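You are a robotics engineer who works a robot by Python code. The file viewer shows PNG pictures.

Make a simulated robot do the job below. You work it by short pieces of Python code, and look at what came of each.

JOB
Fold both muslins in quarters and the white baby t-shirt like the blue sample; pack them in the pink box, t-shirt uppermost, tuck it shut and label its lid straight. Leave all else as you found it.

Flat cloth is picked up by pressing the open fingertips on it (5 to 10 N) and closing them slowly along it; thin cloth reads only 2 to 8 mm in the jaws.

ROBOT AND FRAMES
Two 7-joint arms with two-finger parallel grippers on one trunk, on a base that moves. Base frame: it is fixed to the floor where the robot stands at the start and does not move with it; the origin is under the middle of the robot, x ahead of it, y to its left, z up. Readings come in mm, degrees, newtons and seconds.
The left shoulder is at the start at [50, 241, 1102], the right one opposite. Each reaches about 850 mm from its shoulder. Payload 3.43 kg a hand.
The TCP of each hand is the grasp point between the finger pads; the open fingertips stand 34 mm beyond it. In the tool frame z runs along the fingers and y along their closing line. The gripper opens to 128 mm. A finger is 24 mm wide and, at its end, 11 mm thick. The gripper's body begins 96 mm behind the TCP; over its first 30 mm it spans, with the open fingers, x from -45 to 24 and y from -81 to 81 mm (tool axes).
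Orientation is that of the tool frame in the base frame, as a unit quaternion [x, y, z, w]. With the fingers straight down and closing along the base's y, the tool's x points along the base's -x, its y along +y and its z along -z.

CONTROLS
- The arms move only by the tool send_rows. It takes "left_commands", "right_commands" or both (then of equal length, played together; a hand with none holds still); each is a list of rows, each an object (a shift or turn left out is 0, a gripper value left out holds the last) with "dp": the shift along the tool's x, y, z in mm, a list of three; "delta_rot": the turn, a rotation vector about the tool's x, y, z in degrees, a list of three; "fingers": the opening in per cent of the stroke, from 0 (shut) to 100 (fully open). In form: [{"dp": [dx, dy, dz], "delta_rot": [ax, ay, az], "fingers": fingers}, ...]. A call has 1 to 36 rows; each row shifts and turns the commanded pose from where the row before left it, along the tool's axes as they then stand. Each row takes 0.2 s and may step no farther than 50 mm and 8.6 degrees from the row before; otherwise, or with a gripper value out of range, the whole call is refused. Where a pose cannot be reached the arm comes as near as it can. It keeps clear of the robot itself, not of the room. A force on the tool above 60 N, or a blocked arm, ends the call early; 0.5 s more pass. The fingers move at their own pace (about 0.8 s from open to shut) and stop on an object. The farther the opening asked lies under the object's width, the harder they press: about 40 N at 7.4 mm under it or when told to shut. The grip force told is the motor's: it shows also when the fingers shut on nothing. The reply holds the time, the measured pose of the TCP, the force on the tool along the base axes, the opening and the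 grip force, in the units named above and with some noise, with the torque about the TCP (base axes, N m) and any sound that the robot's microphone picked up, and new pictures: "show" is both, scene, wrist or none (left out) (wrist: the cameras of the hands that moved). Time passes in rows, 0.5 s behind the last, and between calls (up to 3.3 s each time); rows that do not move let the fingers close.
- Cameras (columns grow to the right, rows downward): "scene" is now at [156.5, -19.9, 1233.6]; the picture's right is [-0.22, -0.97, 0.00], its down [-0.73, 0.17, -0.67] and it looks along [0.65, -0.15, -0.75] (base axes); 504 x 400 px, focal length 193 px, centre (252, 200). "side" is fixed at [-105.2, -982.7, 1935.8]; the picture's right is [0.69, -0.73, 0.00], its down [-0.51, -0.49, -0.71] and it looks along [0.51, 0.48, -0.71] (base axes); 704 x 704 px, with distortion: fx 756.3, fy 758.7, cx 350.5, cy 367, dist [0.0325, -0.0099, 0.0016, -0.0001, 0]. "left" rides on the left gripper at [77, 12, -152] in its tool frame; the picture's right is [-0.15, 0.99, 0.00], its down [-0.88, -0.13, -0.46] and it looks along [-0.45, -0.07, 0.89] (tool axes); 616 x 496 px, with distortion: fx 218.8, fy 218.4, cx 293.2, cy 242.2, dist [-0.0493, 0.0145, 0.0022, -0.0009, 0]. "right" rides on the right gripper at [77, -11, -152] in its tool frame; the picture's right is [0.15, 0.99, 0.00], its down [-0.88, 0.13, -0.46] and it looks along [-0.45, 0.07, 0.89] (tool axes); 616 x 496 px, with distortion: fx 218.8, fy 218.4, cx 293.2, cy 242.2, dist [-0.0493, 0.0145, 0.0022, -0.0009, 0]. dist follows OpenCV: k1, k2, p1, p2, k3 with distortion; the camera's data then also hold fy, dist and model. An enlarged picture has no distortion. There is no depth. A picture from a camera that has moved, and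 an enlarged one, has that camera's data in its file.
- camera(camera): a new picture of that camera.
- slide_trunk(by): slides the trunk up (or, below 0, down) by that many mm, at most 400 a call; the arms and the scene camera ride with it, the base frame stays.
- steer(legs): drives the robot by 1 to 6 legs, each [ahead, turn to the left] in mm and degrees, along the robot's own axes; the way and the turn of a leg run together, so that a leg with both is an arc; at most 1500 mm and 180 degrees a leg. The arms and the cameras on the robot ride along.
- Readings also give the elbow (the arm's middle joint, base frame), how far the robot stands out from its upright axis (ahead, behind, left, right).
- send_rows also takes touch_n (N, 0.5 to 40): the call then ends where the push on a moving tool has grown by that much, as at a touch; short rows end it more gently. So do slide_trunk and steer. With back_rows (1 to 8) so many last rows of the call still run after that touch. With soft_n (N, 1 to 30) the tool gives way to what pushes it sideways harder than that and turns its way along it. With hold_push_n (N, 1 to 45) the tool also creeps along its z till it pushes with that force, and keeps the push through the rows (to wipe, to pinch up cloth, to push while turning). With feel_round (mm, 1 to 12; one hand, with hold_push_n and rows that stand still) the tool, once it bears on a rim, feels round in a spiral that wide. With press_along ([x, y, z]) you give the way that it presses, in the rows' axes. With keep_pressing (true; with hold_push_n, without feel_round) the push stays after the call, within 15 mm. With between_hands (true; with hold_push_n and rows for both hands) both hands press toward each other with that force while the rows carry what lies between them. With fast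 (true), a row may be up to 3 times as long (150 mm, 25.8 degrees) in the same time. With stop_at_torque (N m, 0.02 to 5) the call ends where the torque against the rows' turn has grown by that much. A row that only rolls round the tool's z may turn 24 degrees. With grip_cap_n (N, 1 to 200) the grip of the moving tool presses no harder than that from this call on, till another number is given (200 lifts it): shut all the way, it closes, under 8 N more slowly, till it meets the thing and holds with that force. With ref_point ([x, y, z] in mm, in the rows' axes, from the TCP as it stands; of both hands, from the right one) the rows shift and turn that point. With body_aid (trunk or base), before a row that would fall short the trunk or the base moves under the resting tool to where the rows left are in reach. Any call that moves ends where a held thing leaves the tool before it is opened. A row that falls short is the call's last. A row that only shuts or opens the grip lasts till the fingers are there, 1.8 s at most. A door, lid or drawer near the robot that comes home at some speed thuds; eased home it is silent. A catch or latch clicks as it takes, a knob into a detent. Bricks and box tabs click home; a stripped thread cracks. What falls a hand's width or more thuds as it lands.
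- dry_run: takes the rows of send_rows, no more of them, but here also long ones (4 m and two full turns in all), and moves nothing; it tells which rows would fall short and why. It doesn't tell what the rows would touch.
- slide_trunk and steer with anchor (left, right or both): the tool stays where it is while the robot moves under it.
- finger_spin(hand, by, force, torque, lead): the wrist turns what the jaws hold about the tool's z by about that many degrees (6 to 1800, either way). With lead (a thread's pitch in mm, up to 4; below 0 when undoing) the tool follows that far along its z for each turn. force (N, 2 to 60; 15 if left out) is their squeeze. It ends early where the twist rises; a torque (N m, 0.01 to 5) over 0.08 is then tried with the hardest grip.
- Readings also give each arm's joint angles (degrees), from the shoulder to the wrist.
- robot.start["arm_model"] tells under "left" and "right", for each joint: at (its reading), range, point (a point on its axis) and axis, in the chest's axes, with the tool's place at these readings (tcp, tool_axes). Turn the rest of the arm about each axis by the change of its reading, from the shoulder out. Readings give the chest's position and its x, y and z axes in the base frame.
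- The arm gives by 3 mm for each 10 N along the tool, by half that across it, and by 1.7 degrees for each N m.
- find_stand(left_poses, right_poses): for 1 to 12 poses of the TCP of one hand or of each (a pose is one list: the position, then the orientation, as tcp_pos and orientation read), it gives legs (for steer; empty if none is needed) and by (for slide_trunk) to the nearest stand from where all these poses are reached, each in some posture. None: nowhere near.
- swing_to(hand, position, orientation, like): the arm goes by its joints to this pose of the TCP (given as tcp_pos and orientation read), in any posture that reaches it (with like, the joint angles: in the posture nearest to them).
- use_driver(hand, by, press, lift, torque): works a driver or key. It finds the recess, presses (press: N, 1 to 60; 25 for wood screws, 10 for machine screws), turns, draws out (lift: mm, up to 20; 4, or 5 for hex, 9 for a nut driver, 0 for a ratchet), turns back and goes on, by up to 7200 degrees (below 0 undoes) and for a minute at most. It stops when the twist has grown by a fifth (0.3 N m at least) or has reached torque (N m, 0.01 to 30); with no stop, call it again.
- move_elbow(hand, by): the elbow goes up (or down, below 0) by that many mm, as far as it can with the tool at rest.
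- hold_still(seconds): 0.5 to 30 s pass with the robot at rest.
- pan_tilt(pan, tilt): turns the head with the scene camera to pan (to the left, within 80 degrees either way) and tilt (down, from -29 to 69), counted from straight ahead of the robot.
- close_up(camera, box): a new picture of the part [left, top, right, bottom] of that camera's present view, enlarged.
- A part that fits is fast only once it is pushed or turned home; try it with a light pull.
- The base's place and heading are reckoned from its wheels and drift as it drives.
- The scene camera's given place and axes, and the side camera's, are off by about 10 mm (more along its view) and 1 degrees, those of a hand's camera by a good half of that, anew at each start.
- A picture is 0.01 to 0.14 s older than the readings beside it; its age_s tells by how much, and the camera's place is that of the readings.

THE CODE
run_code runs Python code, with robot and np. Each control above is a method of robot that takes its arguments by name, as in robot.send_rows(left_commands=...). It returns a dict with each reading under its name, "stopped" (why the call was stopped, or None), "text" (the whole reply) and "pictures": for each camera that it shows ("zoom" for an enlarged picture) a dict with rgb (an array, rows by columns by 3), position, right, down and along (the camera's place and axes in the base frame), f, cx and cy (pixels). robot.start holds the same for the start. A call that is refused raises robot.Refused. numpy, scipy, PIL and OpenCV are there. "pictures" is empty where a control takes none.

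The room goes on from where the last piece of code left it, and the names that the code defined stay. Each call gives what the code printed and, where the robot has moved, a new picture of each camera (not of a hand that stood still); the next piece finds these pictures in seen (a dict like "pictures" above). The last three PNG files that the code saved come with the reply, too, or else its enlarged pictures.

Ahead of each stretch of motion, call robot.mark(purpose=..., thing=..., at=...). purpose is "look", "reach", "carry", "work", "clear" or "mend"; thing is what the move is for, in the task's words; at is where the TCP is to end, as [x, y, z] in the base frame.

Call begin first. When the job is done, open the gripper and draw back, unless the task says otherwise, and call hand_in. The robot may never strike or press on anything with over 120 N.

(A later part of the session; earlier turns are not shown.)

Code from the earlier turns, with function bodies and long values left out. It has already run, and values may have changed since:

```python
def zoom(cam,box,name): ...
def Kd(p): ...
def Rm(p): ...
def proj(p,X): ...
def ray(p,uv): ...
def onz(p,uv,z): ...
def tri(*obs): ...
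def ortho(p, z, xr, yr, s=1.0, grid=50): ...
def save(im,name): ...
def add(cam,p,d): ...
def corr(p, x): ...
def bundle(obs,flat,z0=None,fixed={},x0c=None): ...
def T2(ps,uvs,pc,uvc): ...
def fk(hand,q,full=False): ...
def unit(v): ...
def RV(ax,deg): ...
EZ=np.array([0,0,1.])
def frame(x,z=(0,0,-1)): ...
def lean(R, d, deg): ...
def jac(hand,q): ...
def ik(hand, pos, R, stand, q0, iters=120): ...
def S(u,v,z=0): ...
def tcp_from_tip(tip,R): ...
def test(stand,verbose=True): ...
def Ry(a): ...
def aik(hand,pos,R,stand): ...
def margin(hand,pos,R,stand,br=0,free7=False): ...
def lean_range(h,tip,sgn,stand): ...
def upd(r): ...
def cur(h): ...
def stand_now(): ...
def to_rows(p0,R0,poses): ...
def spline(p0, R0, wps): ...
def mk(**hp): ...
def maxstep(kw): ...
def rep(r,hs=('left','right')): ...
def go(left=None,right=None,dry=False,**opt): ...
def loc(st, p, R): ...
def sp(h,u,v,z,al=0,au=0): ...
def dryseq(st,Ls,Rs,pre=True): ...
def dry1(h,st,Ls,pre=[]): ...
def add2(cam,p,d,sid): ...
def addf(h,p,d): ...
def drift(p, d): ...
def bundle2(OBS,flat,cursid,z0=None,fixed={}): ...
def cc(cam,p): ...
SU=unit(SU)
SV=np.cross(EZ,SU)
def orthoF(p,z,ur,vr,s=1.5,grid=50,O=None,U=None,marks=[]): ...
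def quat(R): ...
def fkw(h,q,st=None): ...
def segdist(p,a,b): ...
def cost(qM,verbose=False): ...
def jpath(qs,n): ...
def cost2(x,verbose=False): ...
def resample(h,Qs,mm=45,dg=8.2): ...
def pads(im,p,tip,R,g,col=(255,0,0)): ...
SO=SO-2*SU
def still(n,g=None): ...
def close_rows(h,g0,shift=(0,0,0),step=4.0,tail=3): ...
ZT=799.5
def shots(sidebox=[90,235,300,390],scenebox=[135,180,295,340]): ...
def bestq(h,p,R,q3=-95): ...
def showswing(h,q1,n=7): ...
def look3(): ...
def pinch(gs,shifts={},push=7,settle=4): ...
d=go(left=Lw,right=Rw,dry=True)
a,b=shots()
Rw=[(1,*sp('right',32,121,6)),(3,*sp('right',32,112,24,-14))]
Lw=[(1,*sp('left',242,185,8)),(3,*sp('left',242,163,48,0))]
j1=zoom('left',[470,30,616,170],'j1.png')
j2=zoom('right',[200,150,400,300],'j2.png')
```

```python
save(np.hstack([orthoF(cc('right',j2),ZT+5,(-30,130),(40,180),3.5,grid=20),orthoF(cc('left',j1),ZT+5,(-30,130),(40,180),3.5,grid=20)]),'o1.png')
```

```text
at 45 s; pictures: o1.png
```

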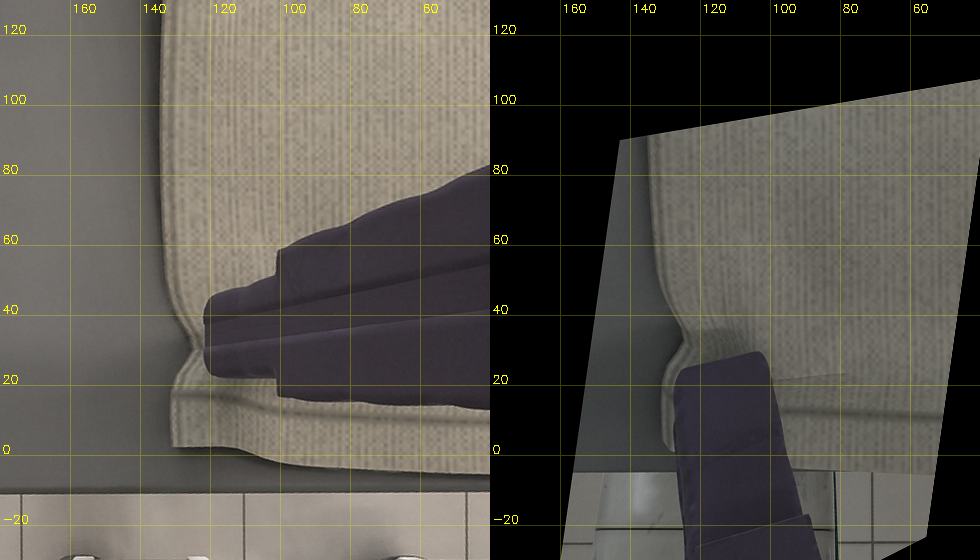

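```python
robot.mark(purpose='mend',thing='white baby t-shirt, left hem corner',at=sp('right',31,120,3)[0].tolist())
r=go(right=[(3,*sp('right',31,119,20,-2),34),(3,*sp('right',31,120,7,0),34)])
r=pinch({'right':34},{'right':5*SU})
j2=zoom('right',[200,150,400,300],'j2.png')
```

```text
t 46.8 stopped: None
  right tcp [439.4 291.3 840.3] tip [439.2 291.3 806.3] F [0.7 0.1 0.9] gap 34.0 grip 0.1 q [  65.   -7.  -90.   93. -114.   94.    9.] elb [ 442.   -9. 1063.]
  | right joints allow a turn about the tool's z of: [180.0, -180.0]
t 54.7 stopped: None
  right tcp [444.2 291.6 837. ] tip [443.9 291.6 803. ] F [ 0.1 -0.2  6.1] gap 4.6 grip 3.6 q [  65.   -7.  -90.   92. -114.   93.    8.] elb [ 442.   -9. 1063.]
  | right joints allow a turn about the tool's z of: [180.0, -180.0]
at 55 s; pictures: scene, right, side, j2.png
```

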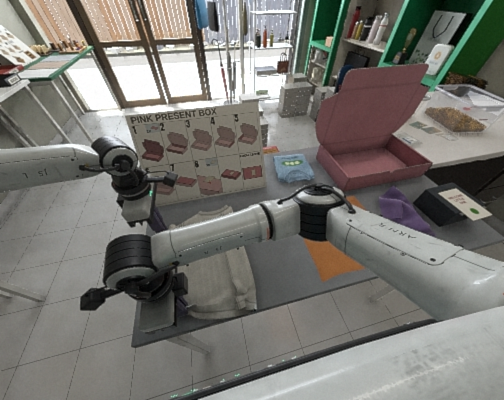

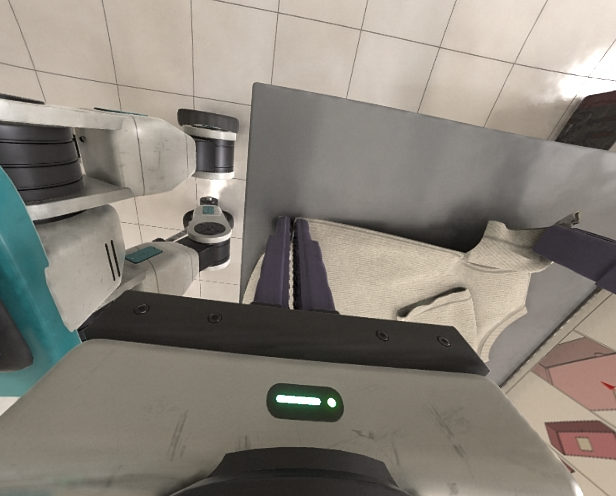

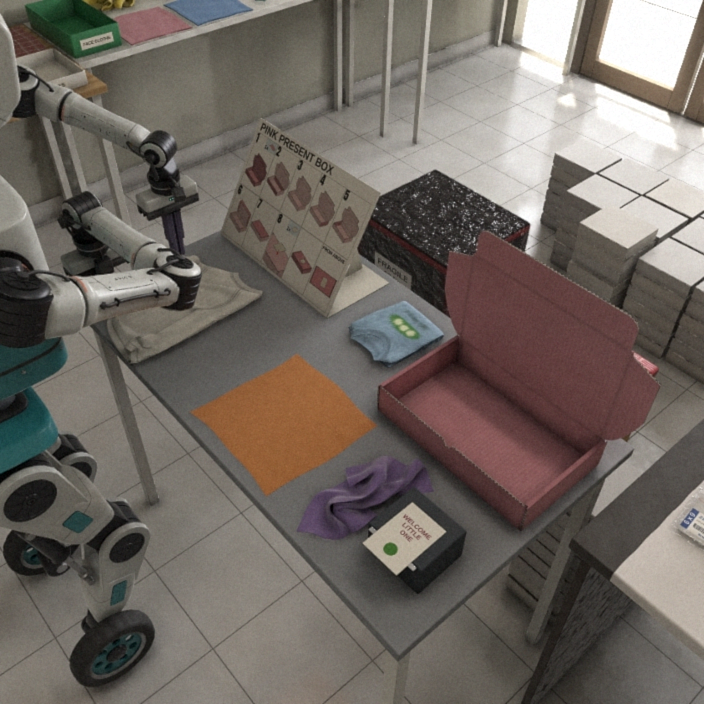

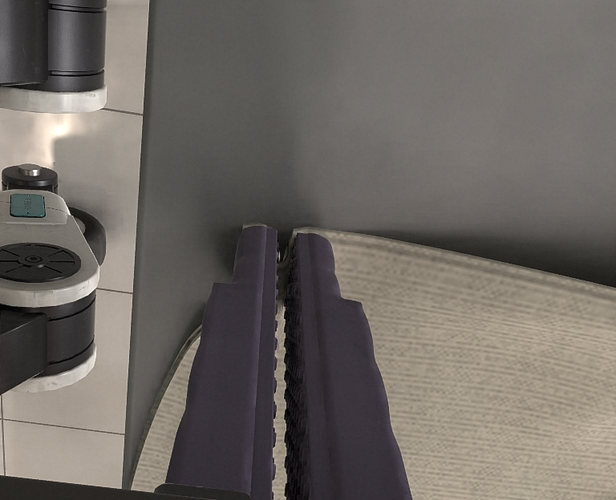

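```python
robot.mark(purpose='work',thing='white baby t-shirt, fold left side in',at=sp('left',236,50,24,-18)[0].tolist())
Rw=[(1,*sp('right',35,120,6)),(3,*sp('right',35,112,24,-14)),(4,*sp('right',34,94,35,-36)),(3,*sp('right',33,76,32,-54)),(3,*sp('right',33,63,25,-68))]
Lw=[(1,*sp('left',241,162,48)),(3,*sp('left',240,150,56,0)),(4,*sp('left',238,108,68,-5)),(3,*sp('left',236,74,52,-12)),(3,*sp('left',235,52,27,-18))]
d=go(left=Lw,right=Rw,dry=True)
if 'every row' in d['text']: r=go(left=Lw,right=Rw)
look3()
```

```text
{'left_commands': (np.float64(14.9), np.float64(2.3), 14), 'right_commands': (np.float64(9.9), np.float64(6.0), 14)}
every row is in reach
t 58.0 stopped: None
  left tcp [634.9 194.7 859. ] tip [636.  205.2 826.7] F [-0.8  0.4  0.3] gap 3.9 grip 6.4 q [  92.   -2. -115.   65.  -85.   84.  -24.] elb [ 513.  378. 1192.]
  right tcp [433.4 202.4 835.5] tip [436.7 233.7 822.6] F [-0.5  0.4  2.6] gap 3.2 grip 39.3 q [ 34.  47. -80. 114. -74.  22. -70.] elb [ 268. -266. 1008.]
  | left joints allow a turn about the tool's z of: [140.0, -200.0]
  | right joints allow a turn about the tool's z of: [360.0, -100.0]
at 58 s; pictures: scene, right, left, side, k1.png, k2.png, o1.png
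```

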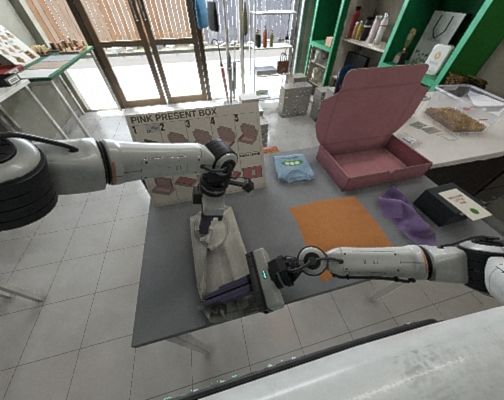

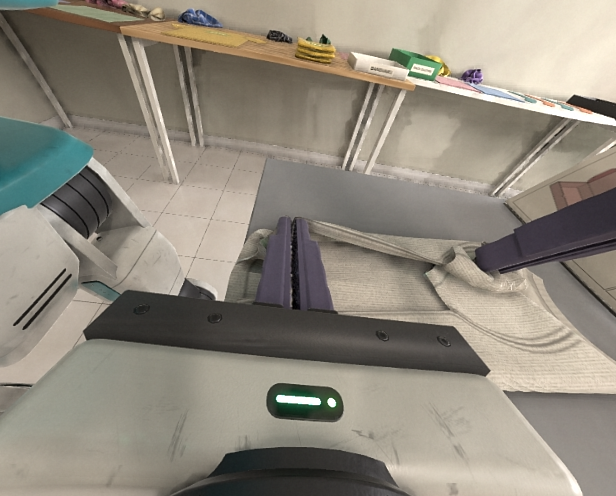

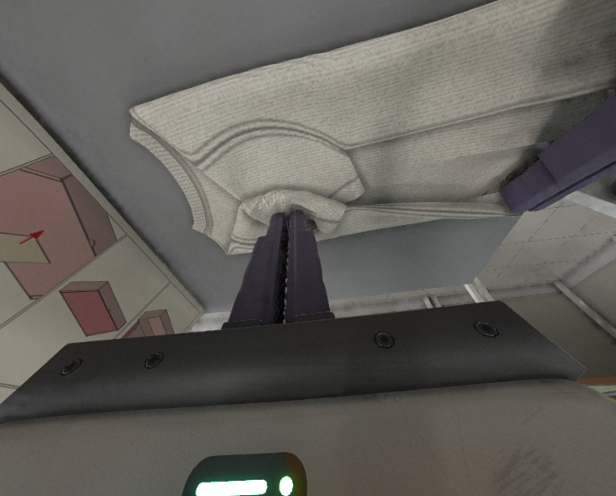

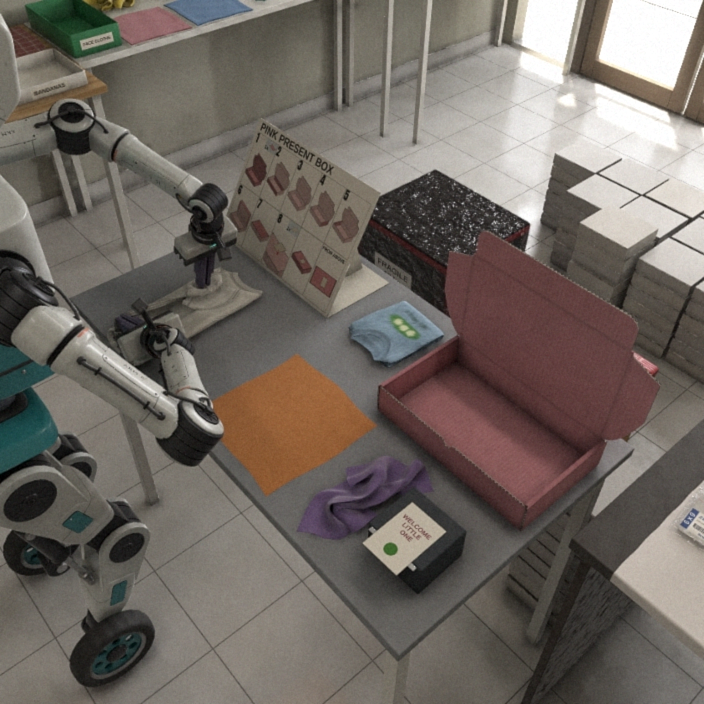

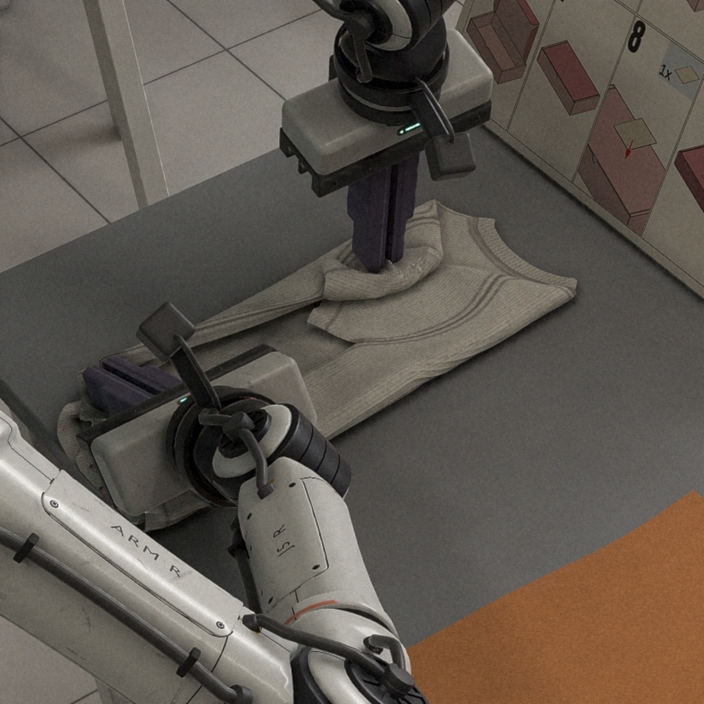

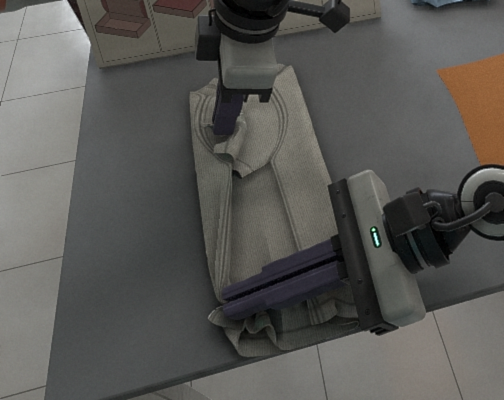

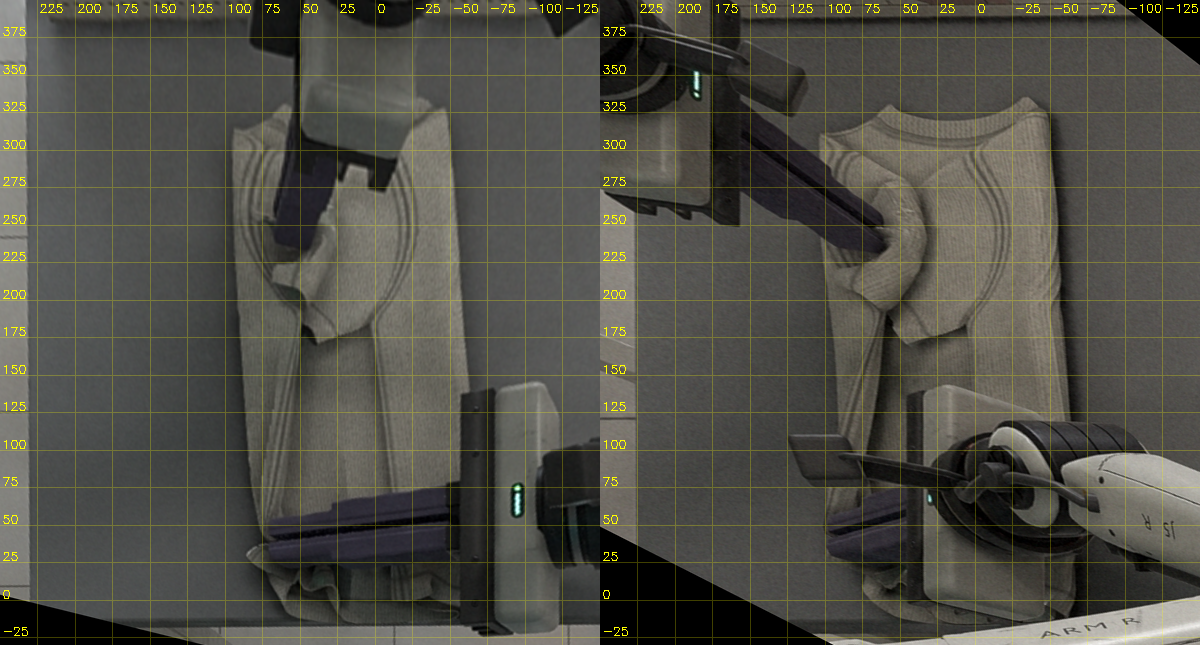

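```python
robot.mark(purpose='work',thing='white baby t-shirt, lay left side and brush sleeve flat',at=sp('left',235,-45,16)[0].tolist())
Rw=[(2,*sp('right',33,56,22,-68),13),(2,*sp('right',33,52,21,-68),13),(4,*sp('right',33,18,24,-68),13),(5,*sp('right',45,-40,75,-55),34),(14,*sp('right',110,-190,110,-25),34)]
Lw=[(2,*sp('left',234,43,27,-17),16),(2,*sp('left',234,41,27,-16),16),(2,*sp('left',234,48,48,-8),16),(3,*sp('left',234,84,42,0),16),(2,*sp('left',234,90,16,0),16),(4,*sp('left',234,45,15.5,0),16),(4,*sp('left',234,-5,15.5,0),16),(3,*sp('left',234,-42,16,5),16),(5,*sp('left',260,10,100,12),34)]
d=go(left=Lw,right=Rw,dry=True)
if 'every row' in d['text']: r=go(left=Lw,right=Rw)
look3()
```

```text
{'left_commands': (np.float64(35.0), np.float64(4.0), 27), 'right_commands': (np.float64(19.3), np.float64(2.6), 27)}
every row is in reach
t 63.9 stopped: None
  left tcp [658.3 166.9 932.1] tip [657.5 159.8 898.9] F [ 0.7  0.1 -1.5] gap 34.0 grip 0.1 q [  94.   16. -102.   75.  -76.   70.  -33.] elb [ 517.  474. 1210.]
  right tcp [488.  -38.3 939.9] tip [489.3 -24.  909.1] F [ 0.7 -0.4  0.9] gap 34.3 grip 0.0 q [ 68.  70. -73. 121. -81.  72. -42.] elb [ 252. -334. 1151.]
  | left joints allow a turn about the tool's z of: [140.0, -210.0]
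  | right joints allow a turn about the tool's z of: [210.0, -130.0]
at 64 s; pictures: scene, right, left, side, k1.png, k2.png, o1.png
```

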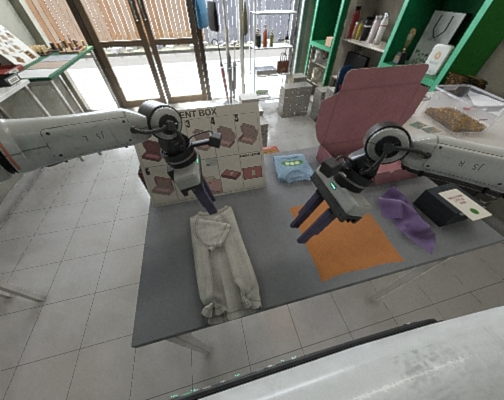

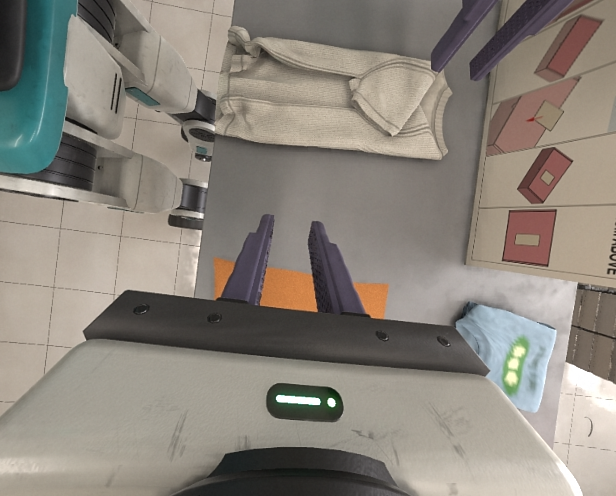

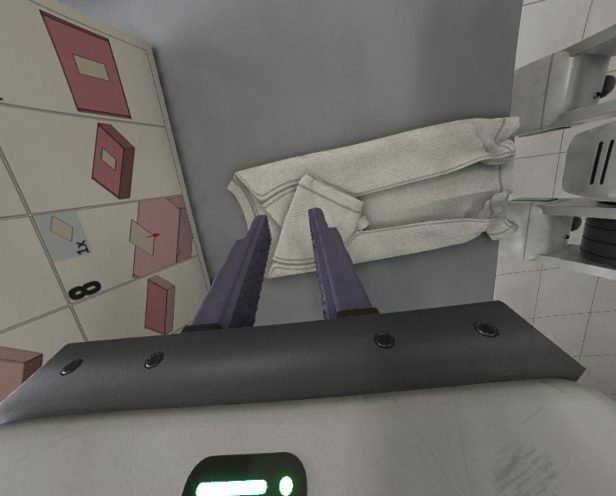

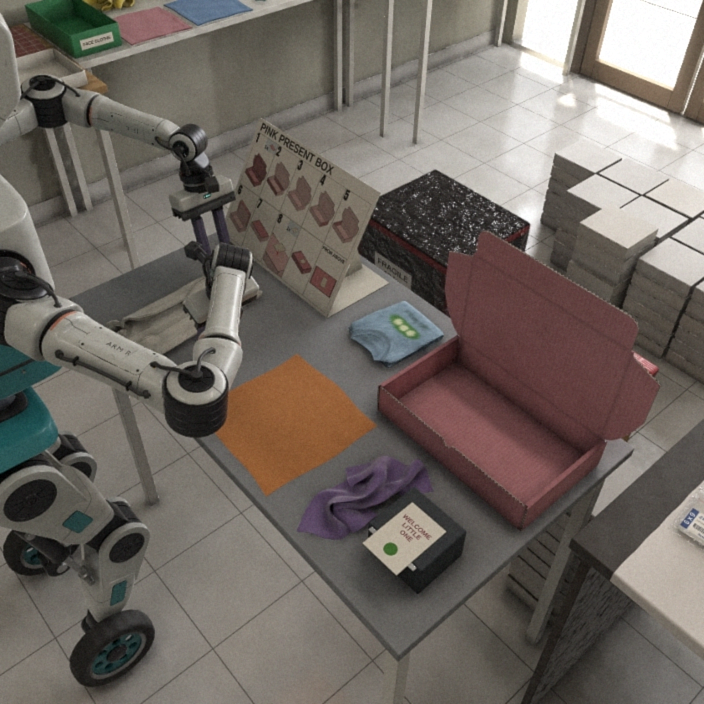

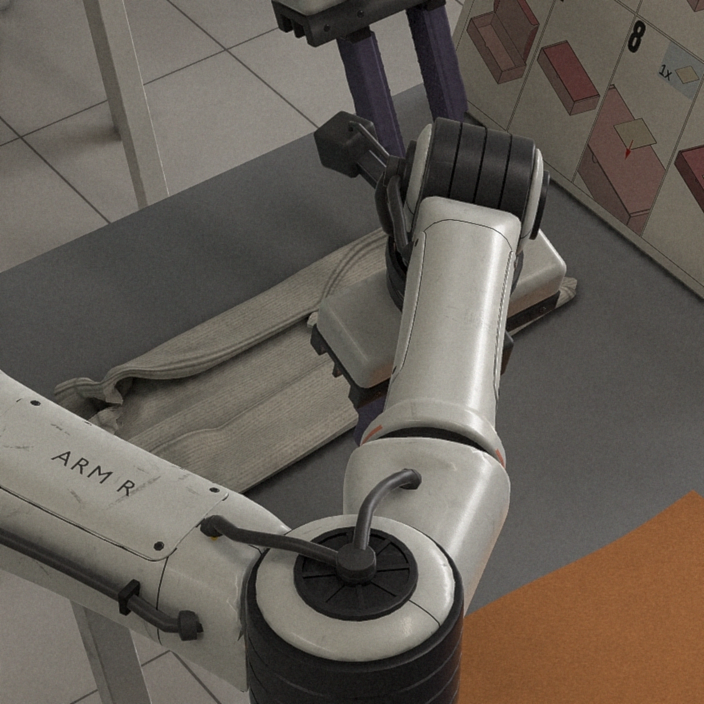

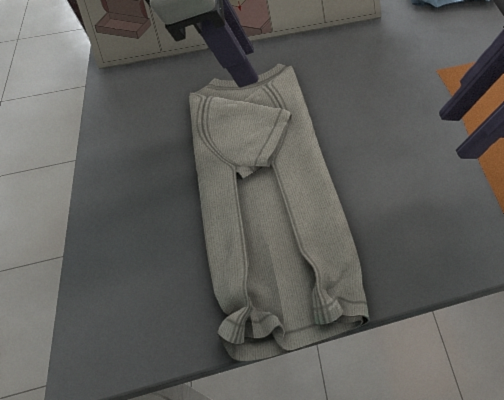

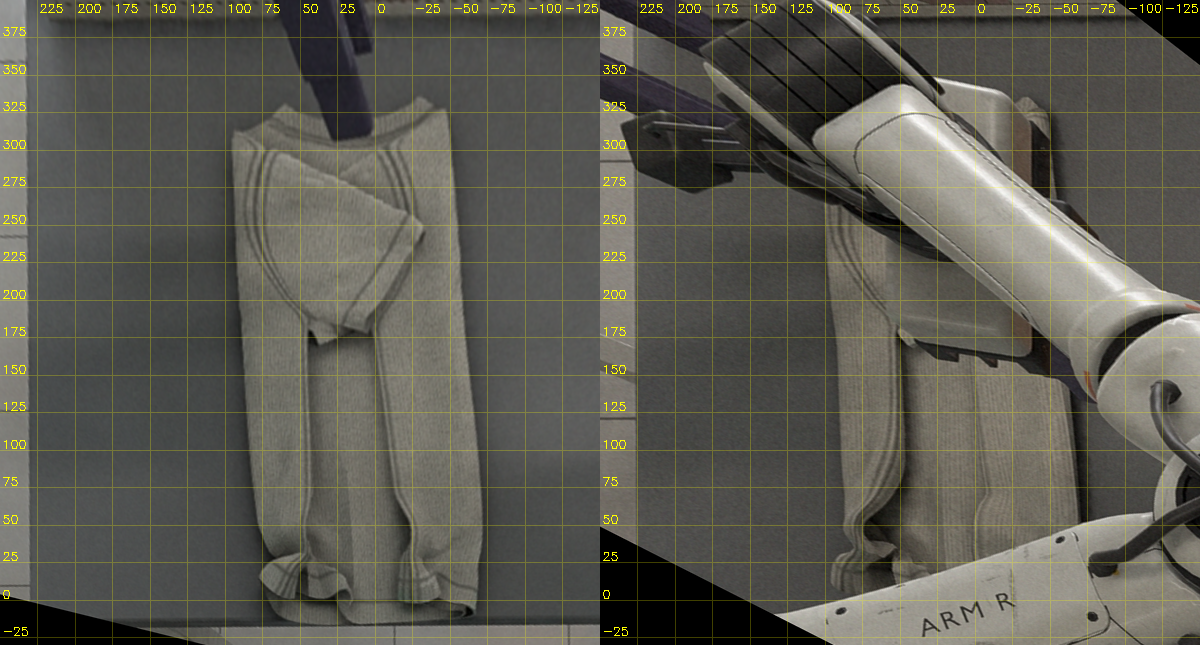

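```python
j1=zoom('left',[440,100,540,260],'j1.png')
j2=zoom('right',[195,10,315,150],'j2.png')
j3=zoom('scene',[190,280,275,335],'j3.png')
```

```text
at 64 s; pictures: j1.png, j2.png, j3.png
```

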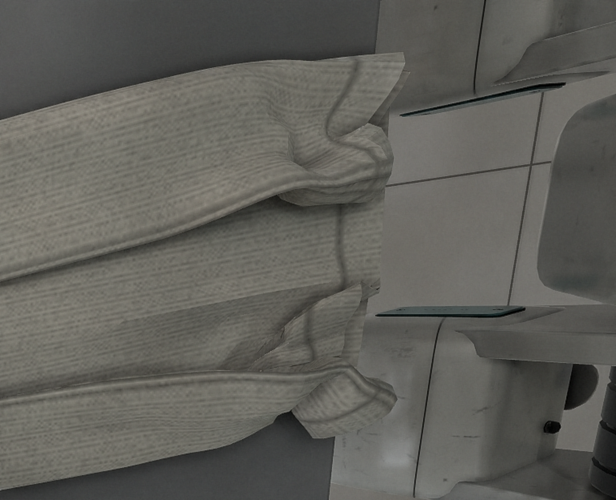

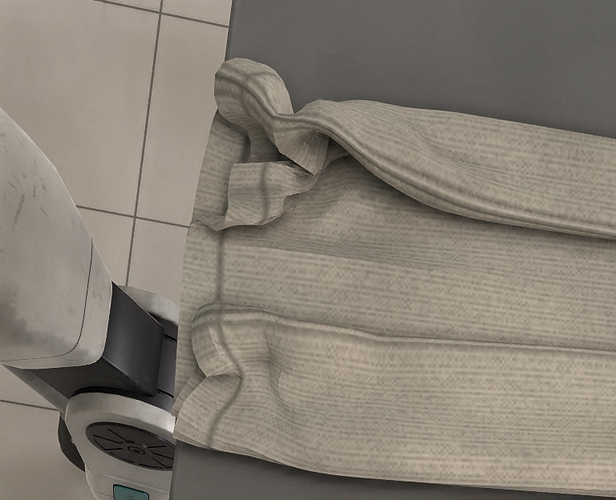

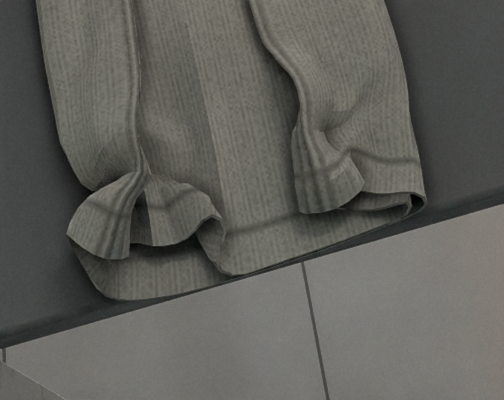

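```python
robot.mark(purpose='work',thing='white baby t-shirt, smooth hem corners',at=sp('left',-18,40,14,28)[0].tolist())
Lw=[(6,*sp('left',100,72,55,24),16),(3,*sp('left',78,70,14.5,26),16),(4,*sp('left',30,56,14.5,28),16),(4,*sp('left',-20,40,14.5,28),16),(3,*sp('left',-10,45,60,26),42),(8,*sp('left',240,76,60,22),42)]
Rw=[(6,*sp('right',95,-45,55,-26),16),(3,*sp('right',78,-28,14.5,-26),16),(4,*sp('right',30,-28,14.5,-28),16),(4,*sp('right',-20,-29,14.5,-28),16),(3,*sp('right',-10,-32,60,-26),42),(8,*sp('right',250,-33,60,-22),42)]
d=go(left=Lw,right=Rw,dry=True)
if 'every row' in d['text'] and max(v[0] for v in maxstep(mk(left=spline(*cur('left'),Lw),right=spline(*cur('right'),Rw))).values())<50: 
    r=go(left=Lw,right=Rw); look3()
```

```text
{'left_commands': (np.float64(49.9), np.float64(2.0), 28), 'right_commands': (np.float64(51.7), np.float64(0.7), 28)}
every row is in reach
at 64 s; pictures: scene, side
```

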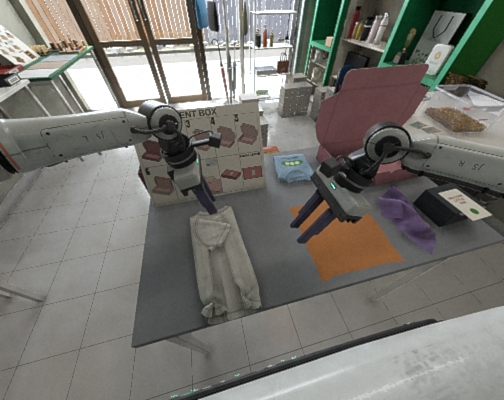

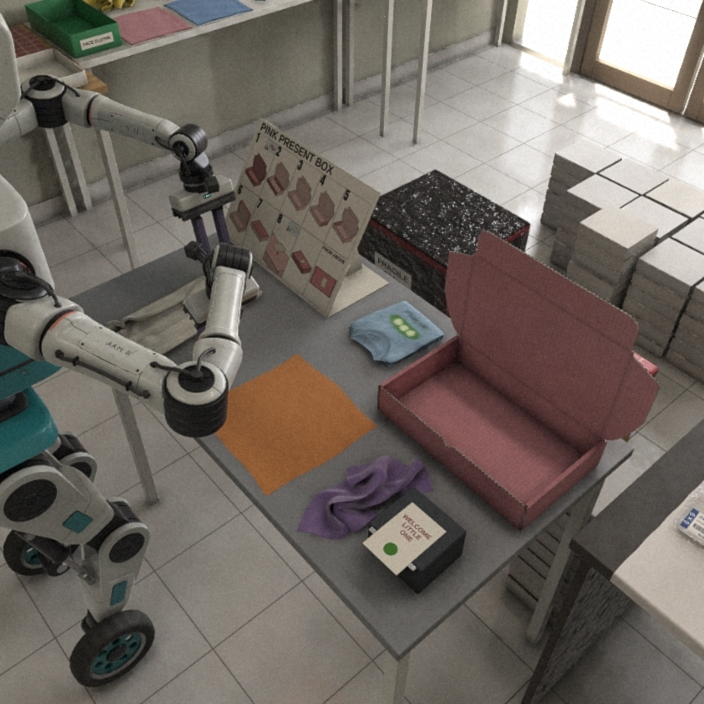

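```python
def run(left=None,right=None,**opt):
    hp={h:spline(*cur(h),w) for h,w in (('left',left),('right',right)) if w is not None}
    kw=mk(**hp); ms=maxstep(kw)
    if max(v[0] for v in ms.values())>49.9 or max(v[1] for v in ms.values())>8.55: print('TOO LONG',ms); return None
    d=robot.dry_run(**kw)
    if 'every row is in reach' not in d['text']: print('NOT RUN',d['text']); return None
    r=upd(robot.send_rows(**kw,**opt)); rep(r,list(hp)); return r
Lw[-1]=(10,)+Lw[-1][1:]; Rw[-1]=(10,)+Rw[-1][1:]
r=run(left=Lw,right=Rw)
if r: look3()
```

```text
t 70.6 stopped: None
  left tcp [644.8 240.5 891.3] tip [643.7 228.  859.7] F [ 0.4 -0.5 -0.6] gap 42.1 grip 0.1 q [  87.   34. -101.   88.  -78.   60.  -40.] elb [ 489.  572. 1175.]
  right tcp [641.  107.2 891.3] tip [642.2 120.1 859.9] F [-0.8 -0.1  0.9] gap 42.1 grip 0.0 q [ 71.  28. -77.  83. -93.  74. -39.] elb [ 417. -192. 1104.]
  | left joints allow a turn about the tool's z of: [130.0, -240.0]
  | right joints allow a turn about the tool's z of: [210.0, -130.0]
at 71 s; pictures: scene, right, left, side, k1.png, k2.png, o1.png
```

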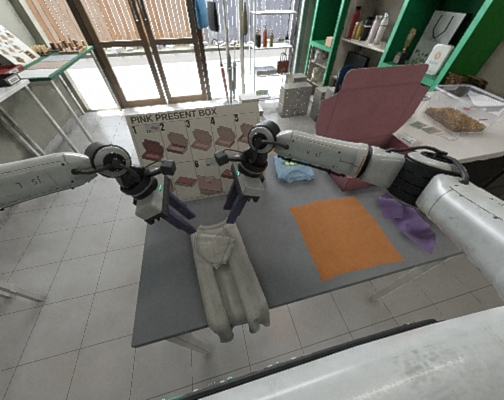

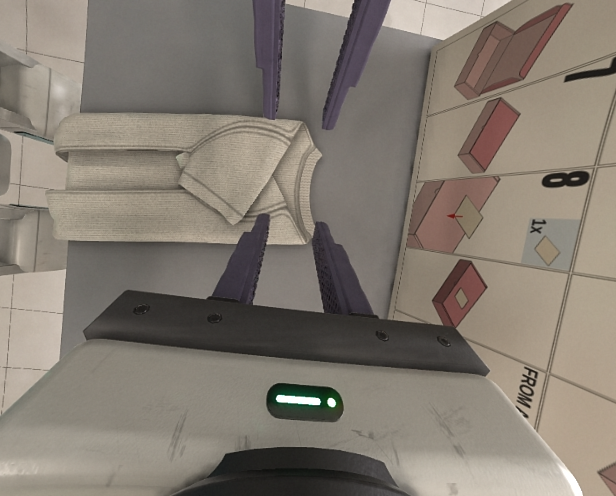

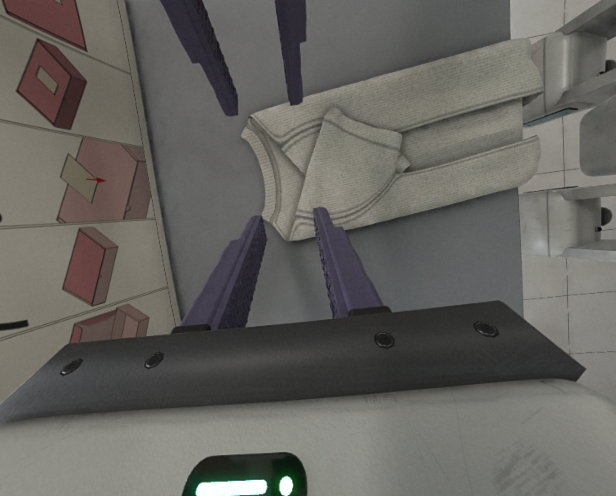

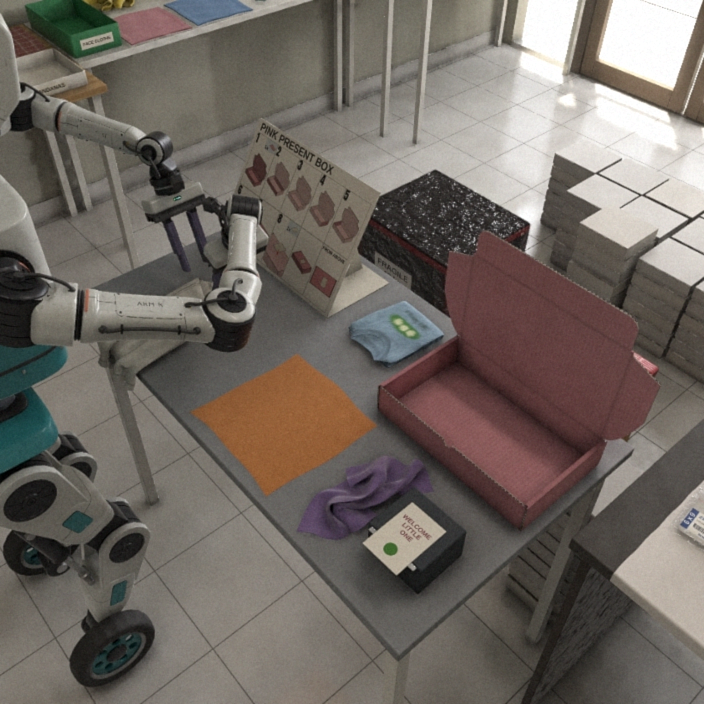

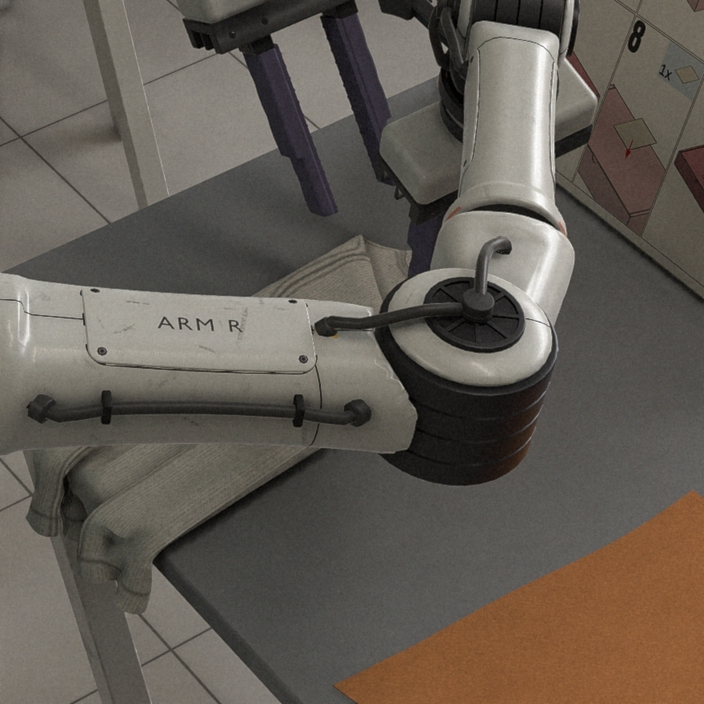

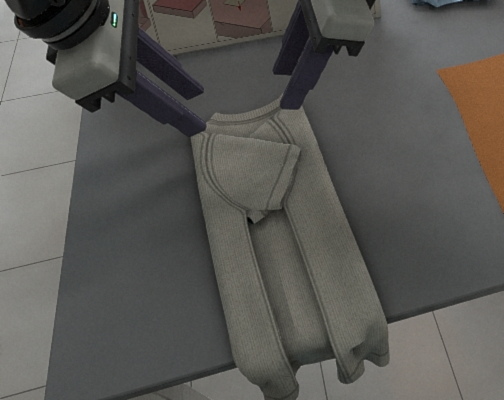

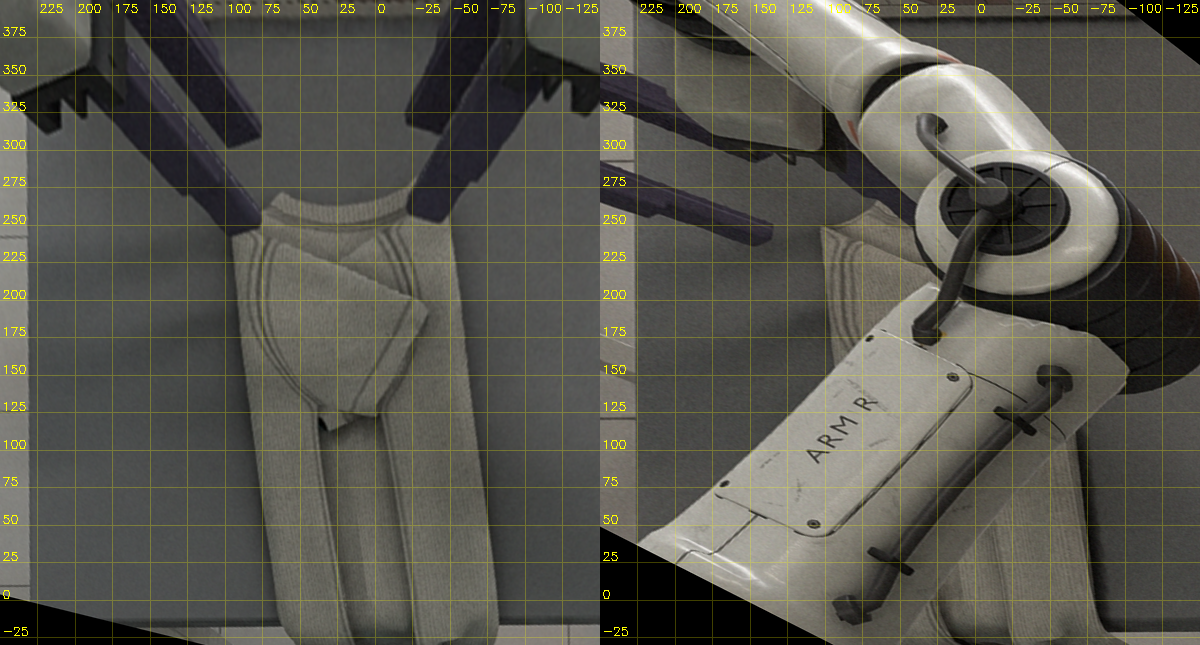

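```python
i2=robot.close_up(camera='right',box=[30,70,380,290])['pictures']['zoom']
i1=robot.close_up(camera='left',box=[200,20,560,280])['pictures']['zoom']
save(np.hstack([orthoF(cc('right',i2),ZT+7,(-60,320),(-110,130),2.2,grid=20),orthoF(cc('left',i1),ZT+7,(-60,320),(-110,130),2.2,grid=20)]),'o1.png')
```

```text
at 71 s; pictures: o1.png
```

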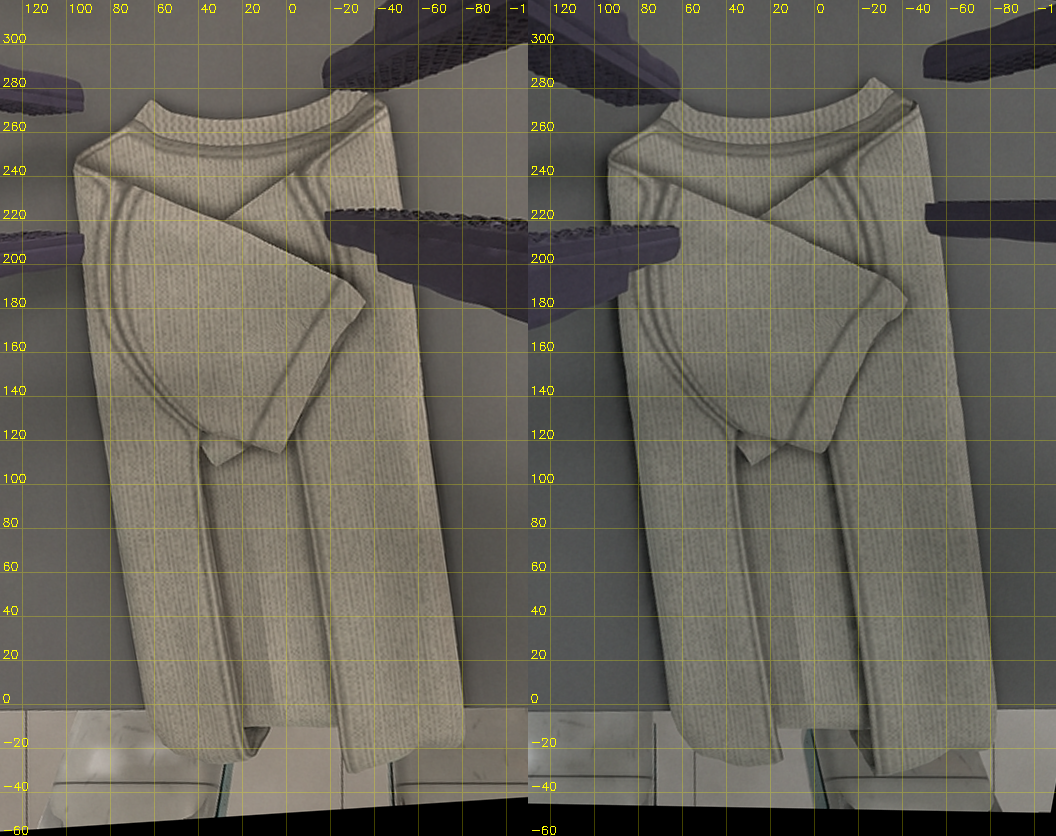

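```python
SO0,SU0,SV0=SO.copy(),SU.copy(),SV.copy()
def uv0(u,v): return SO0+u*SU0+v*SV0
pl,pr=uv0(232,88),uv0(255,-41)
SU=RV(EZ,6.5)@SU0; SV=np.cross(EZ,SU); SO=uv0(0,-7)
def UV(p): return np.array([(p-SO)@SU,(p-SO)@SV])
print(UV(pl),UV(pr),UV(uv0(275,62)),UV(uv0(283,-27)),UV(uv0(246,95)),UV(uv0(272,-46)))
ul,vl=UV(pl); ur,vr=UV(pr)
robot.mark(purpose='reach',thing='white baby t-shirt, shoulders',at=sp('left',ul,vl-11,8,21)[0].tolist())
r=run(left=[(5,*sp('left',ul,vl-11,14,21,4.5),42)],right=[(5,*sp('right',ur,vr+11,14,-21,4.5),42)])
if r:
    r=upd(robot.send_rows(left_commands=still(5),right_commands=still(5),hold_push_n=7,keep_pressing=True)); rep(r); print(r['left_torque'],r['right_torque'])
    j1=zoom('left',[210,150,370,280],'j1.png'); j2=zoom('right',[210,150,370,280],'j2.png')
```

```text
[241.3  68.1] [249.5 -62.6] [281.   37.4] [278.9 -51.9] [256.   73.5] [265.8 -69.5]
t 72.1 stopped: None
  left tcp [638.6 242.  844.9] tip [636.3 229.8 813.3] F [ 0.6 -0.8 -1.1] gap 42.1 grip 0.1 q [  83.   33. -102.   85.  -78.   58.  -36.] elb [ 491.  563. 1152.]
  right tcp [648.5 108.7 845.2] tip [645.9 120.5 813.4] F [1.3 0.1 1.6] gap 42.1 grip 0.0 q [ 69.  20. -78.  69. -91.  77. -51.] elb [ 430. -157. 1090.]
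  | left joints allow a turn about the tool's z of: [130.0, -230.0]
  | right joints allow a turn about the tool's z of: [220.0, -120.0]
t 73.6 stopped: None
  left tcp [638.5 237.2 838.7] tip [636.5 224.9 807.1] F [-1.1  1.8  7.5] gap 41.9 grip 0.0 q [  82.   32. -102.   84.  -79.   57.  -36.] elb [ 492.  559. 1149.]
  right tcp [648.1 110.9 840.2] tip [645.4 122.9 808.5] F [ 0.9 -1.   4.1] gap 42.1 grip 0.0 q [ 69.  20. -79.  68. -91.  76. -52.] elb [ 430. -154. 1087.]
  | left joints allow a turn about the tool's z of: [130.0, -230.0]
  | right joints allow a turn about the tool's z of: [220.0, -120.0]
[-0.06, -0.14, -0.13] [0.07, 0.04, 0.15]
at 74 s; pictures: scene, right, left, side, j1.png, j2.png
```

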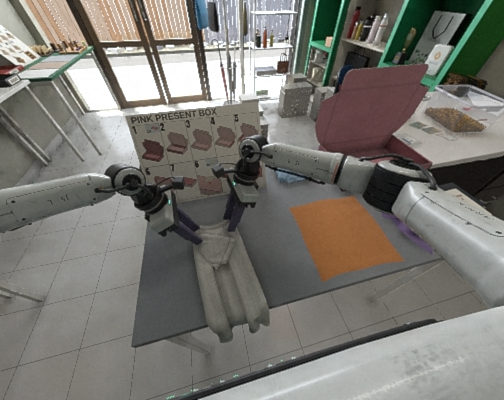

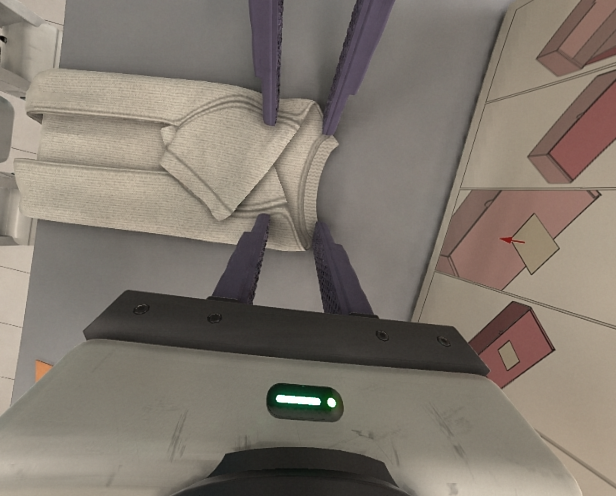

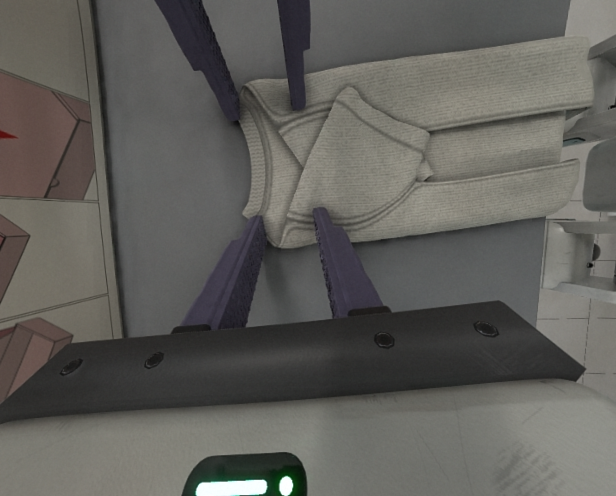

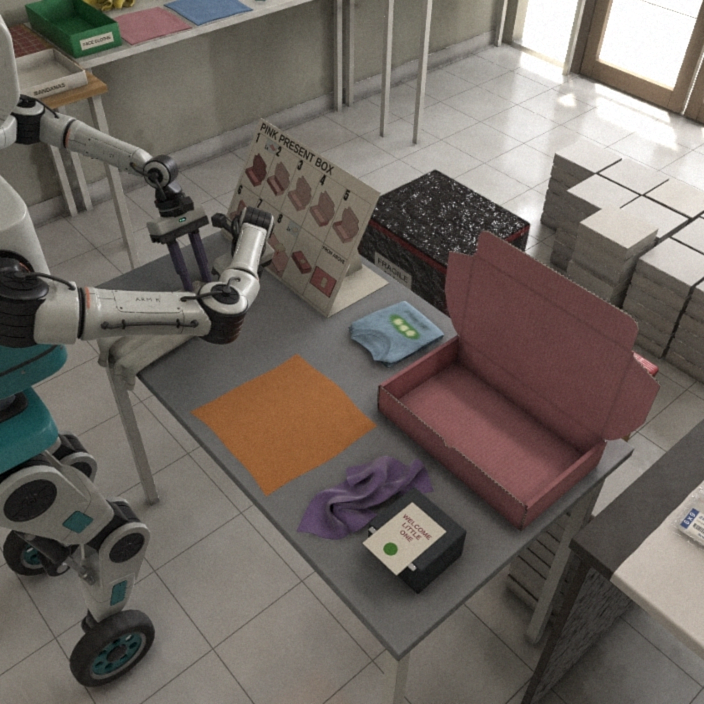

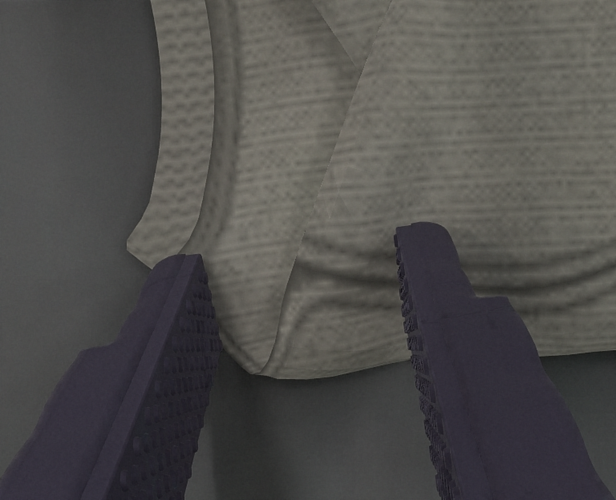

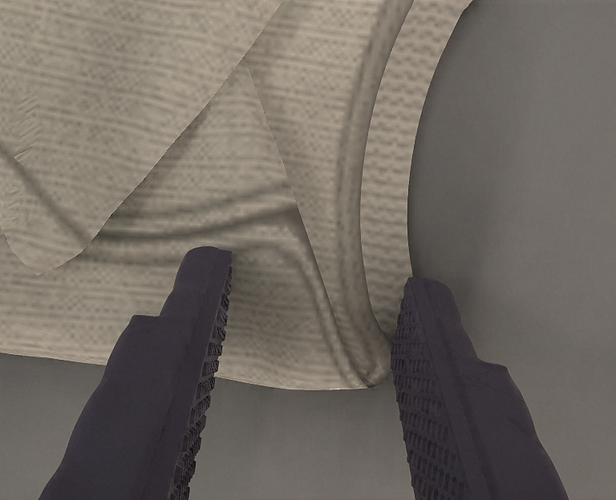

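```python
robot.mark(purpose='work',thing='white baby t-shirt, pinch shoulders',at=cur('left')[0].tolist())
r=pinch({'left':42,'right':42},{'left':4*SU,'right':4*SU},push=7,settle=2)
j1=zoom('left',[210,150,370,280],'j1.png'); j2=zoom('right',[210,150,370,280],'j2.png')
```

```text
t 77.7 stopped: None
  left tcp [641.1 236.  838.7] tip [638.8 223.5 807.2] F [-0.8 -0.5  7.2] gap 4.1 grip 39.8 q [  81.   31. -102.   83.  -78.   57.  -37.] elb [ 493.   557.1 1147. ]
  right tcp [651.5 112.3 839.8] tip [648.7 124.4 808.2] F [-1.  -1.1  8.3] gap 3.9 grip 40.2 q [ 69.  19. -78.  66. -90.  77. -53.] elb [ 432. -150. 1087.]
  | left joints allow a turn about the tool's z of: [130.0, -230.0]
  | right joints allow a turn about the tool's z of: [220.0, -120.0]
at 78 s; pictures: scene, right, left, side, j1.png, j2.png
```

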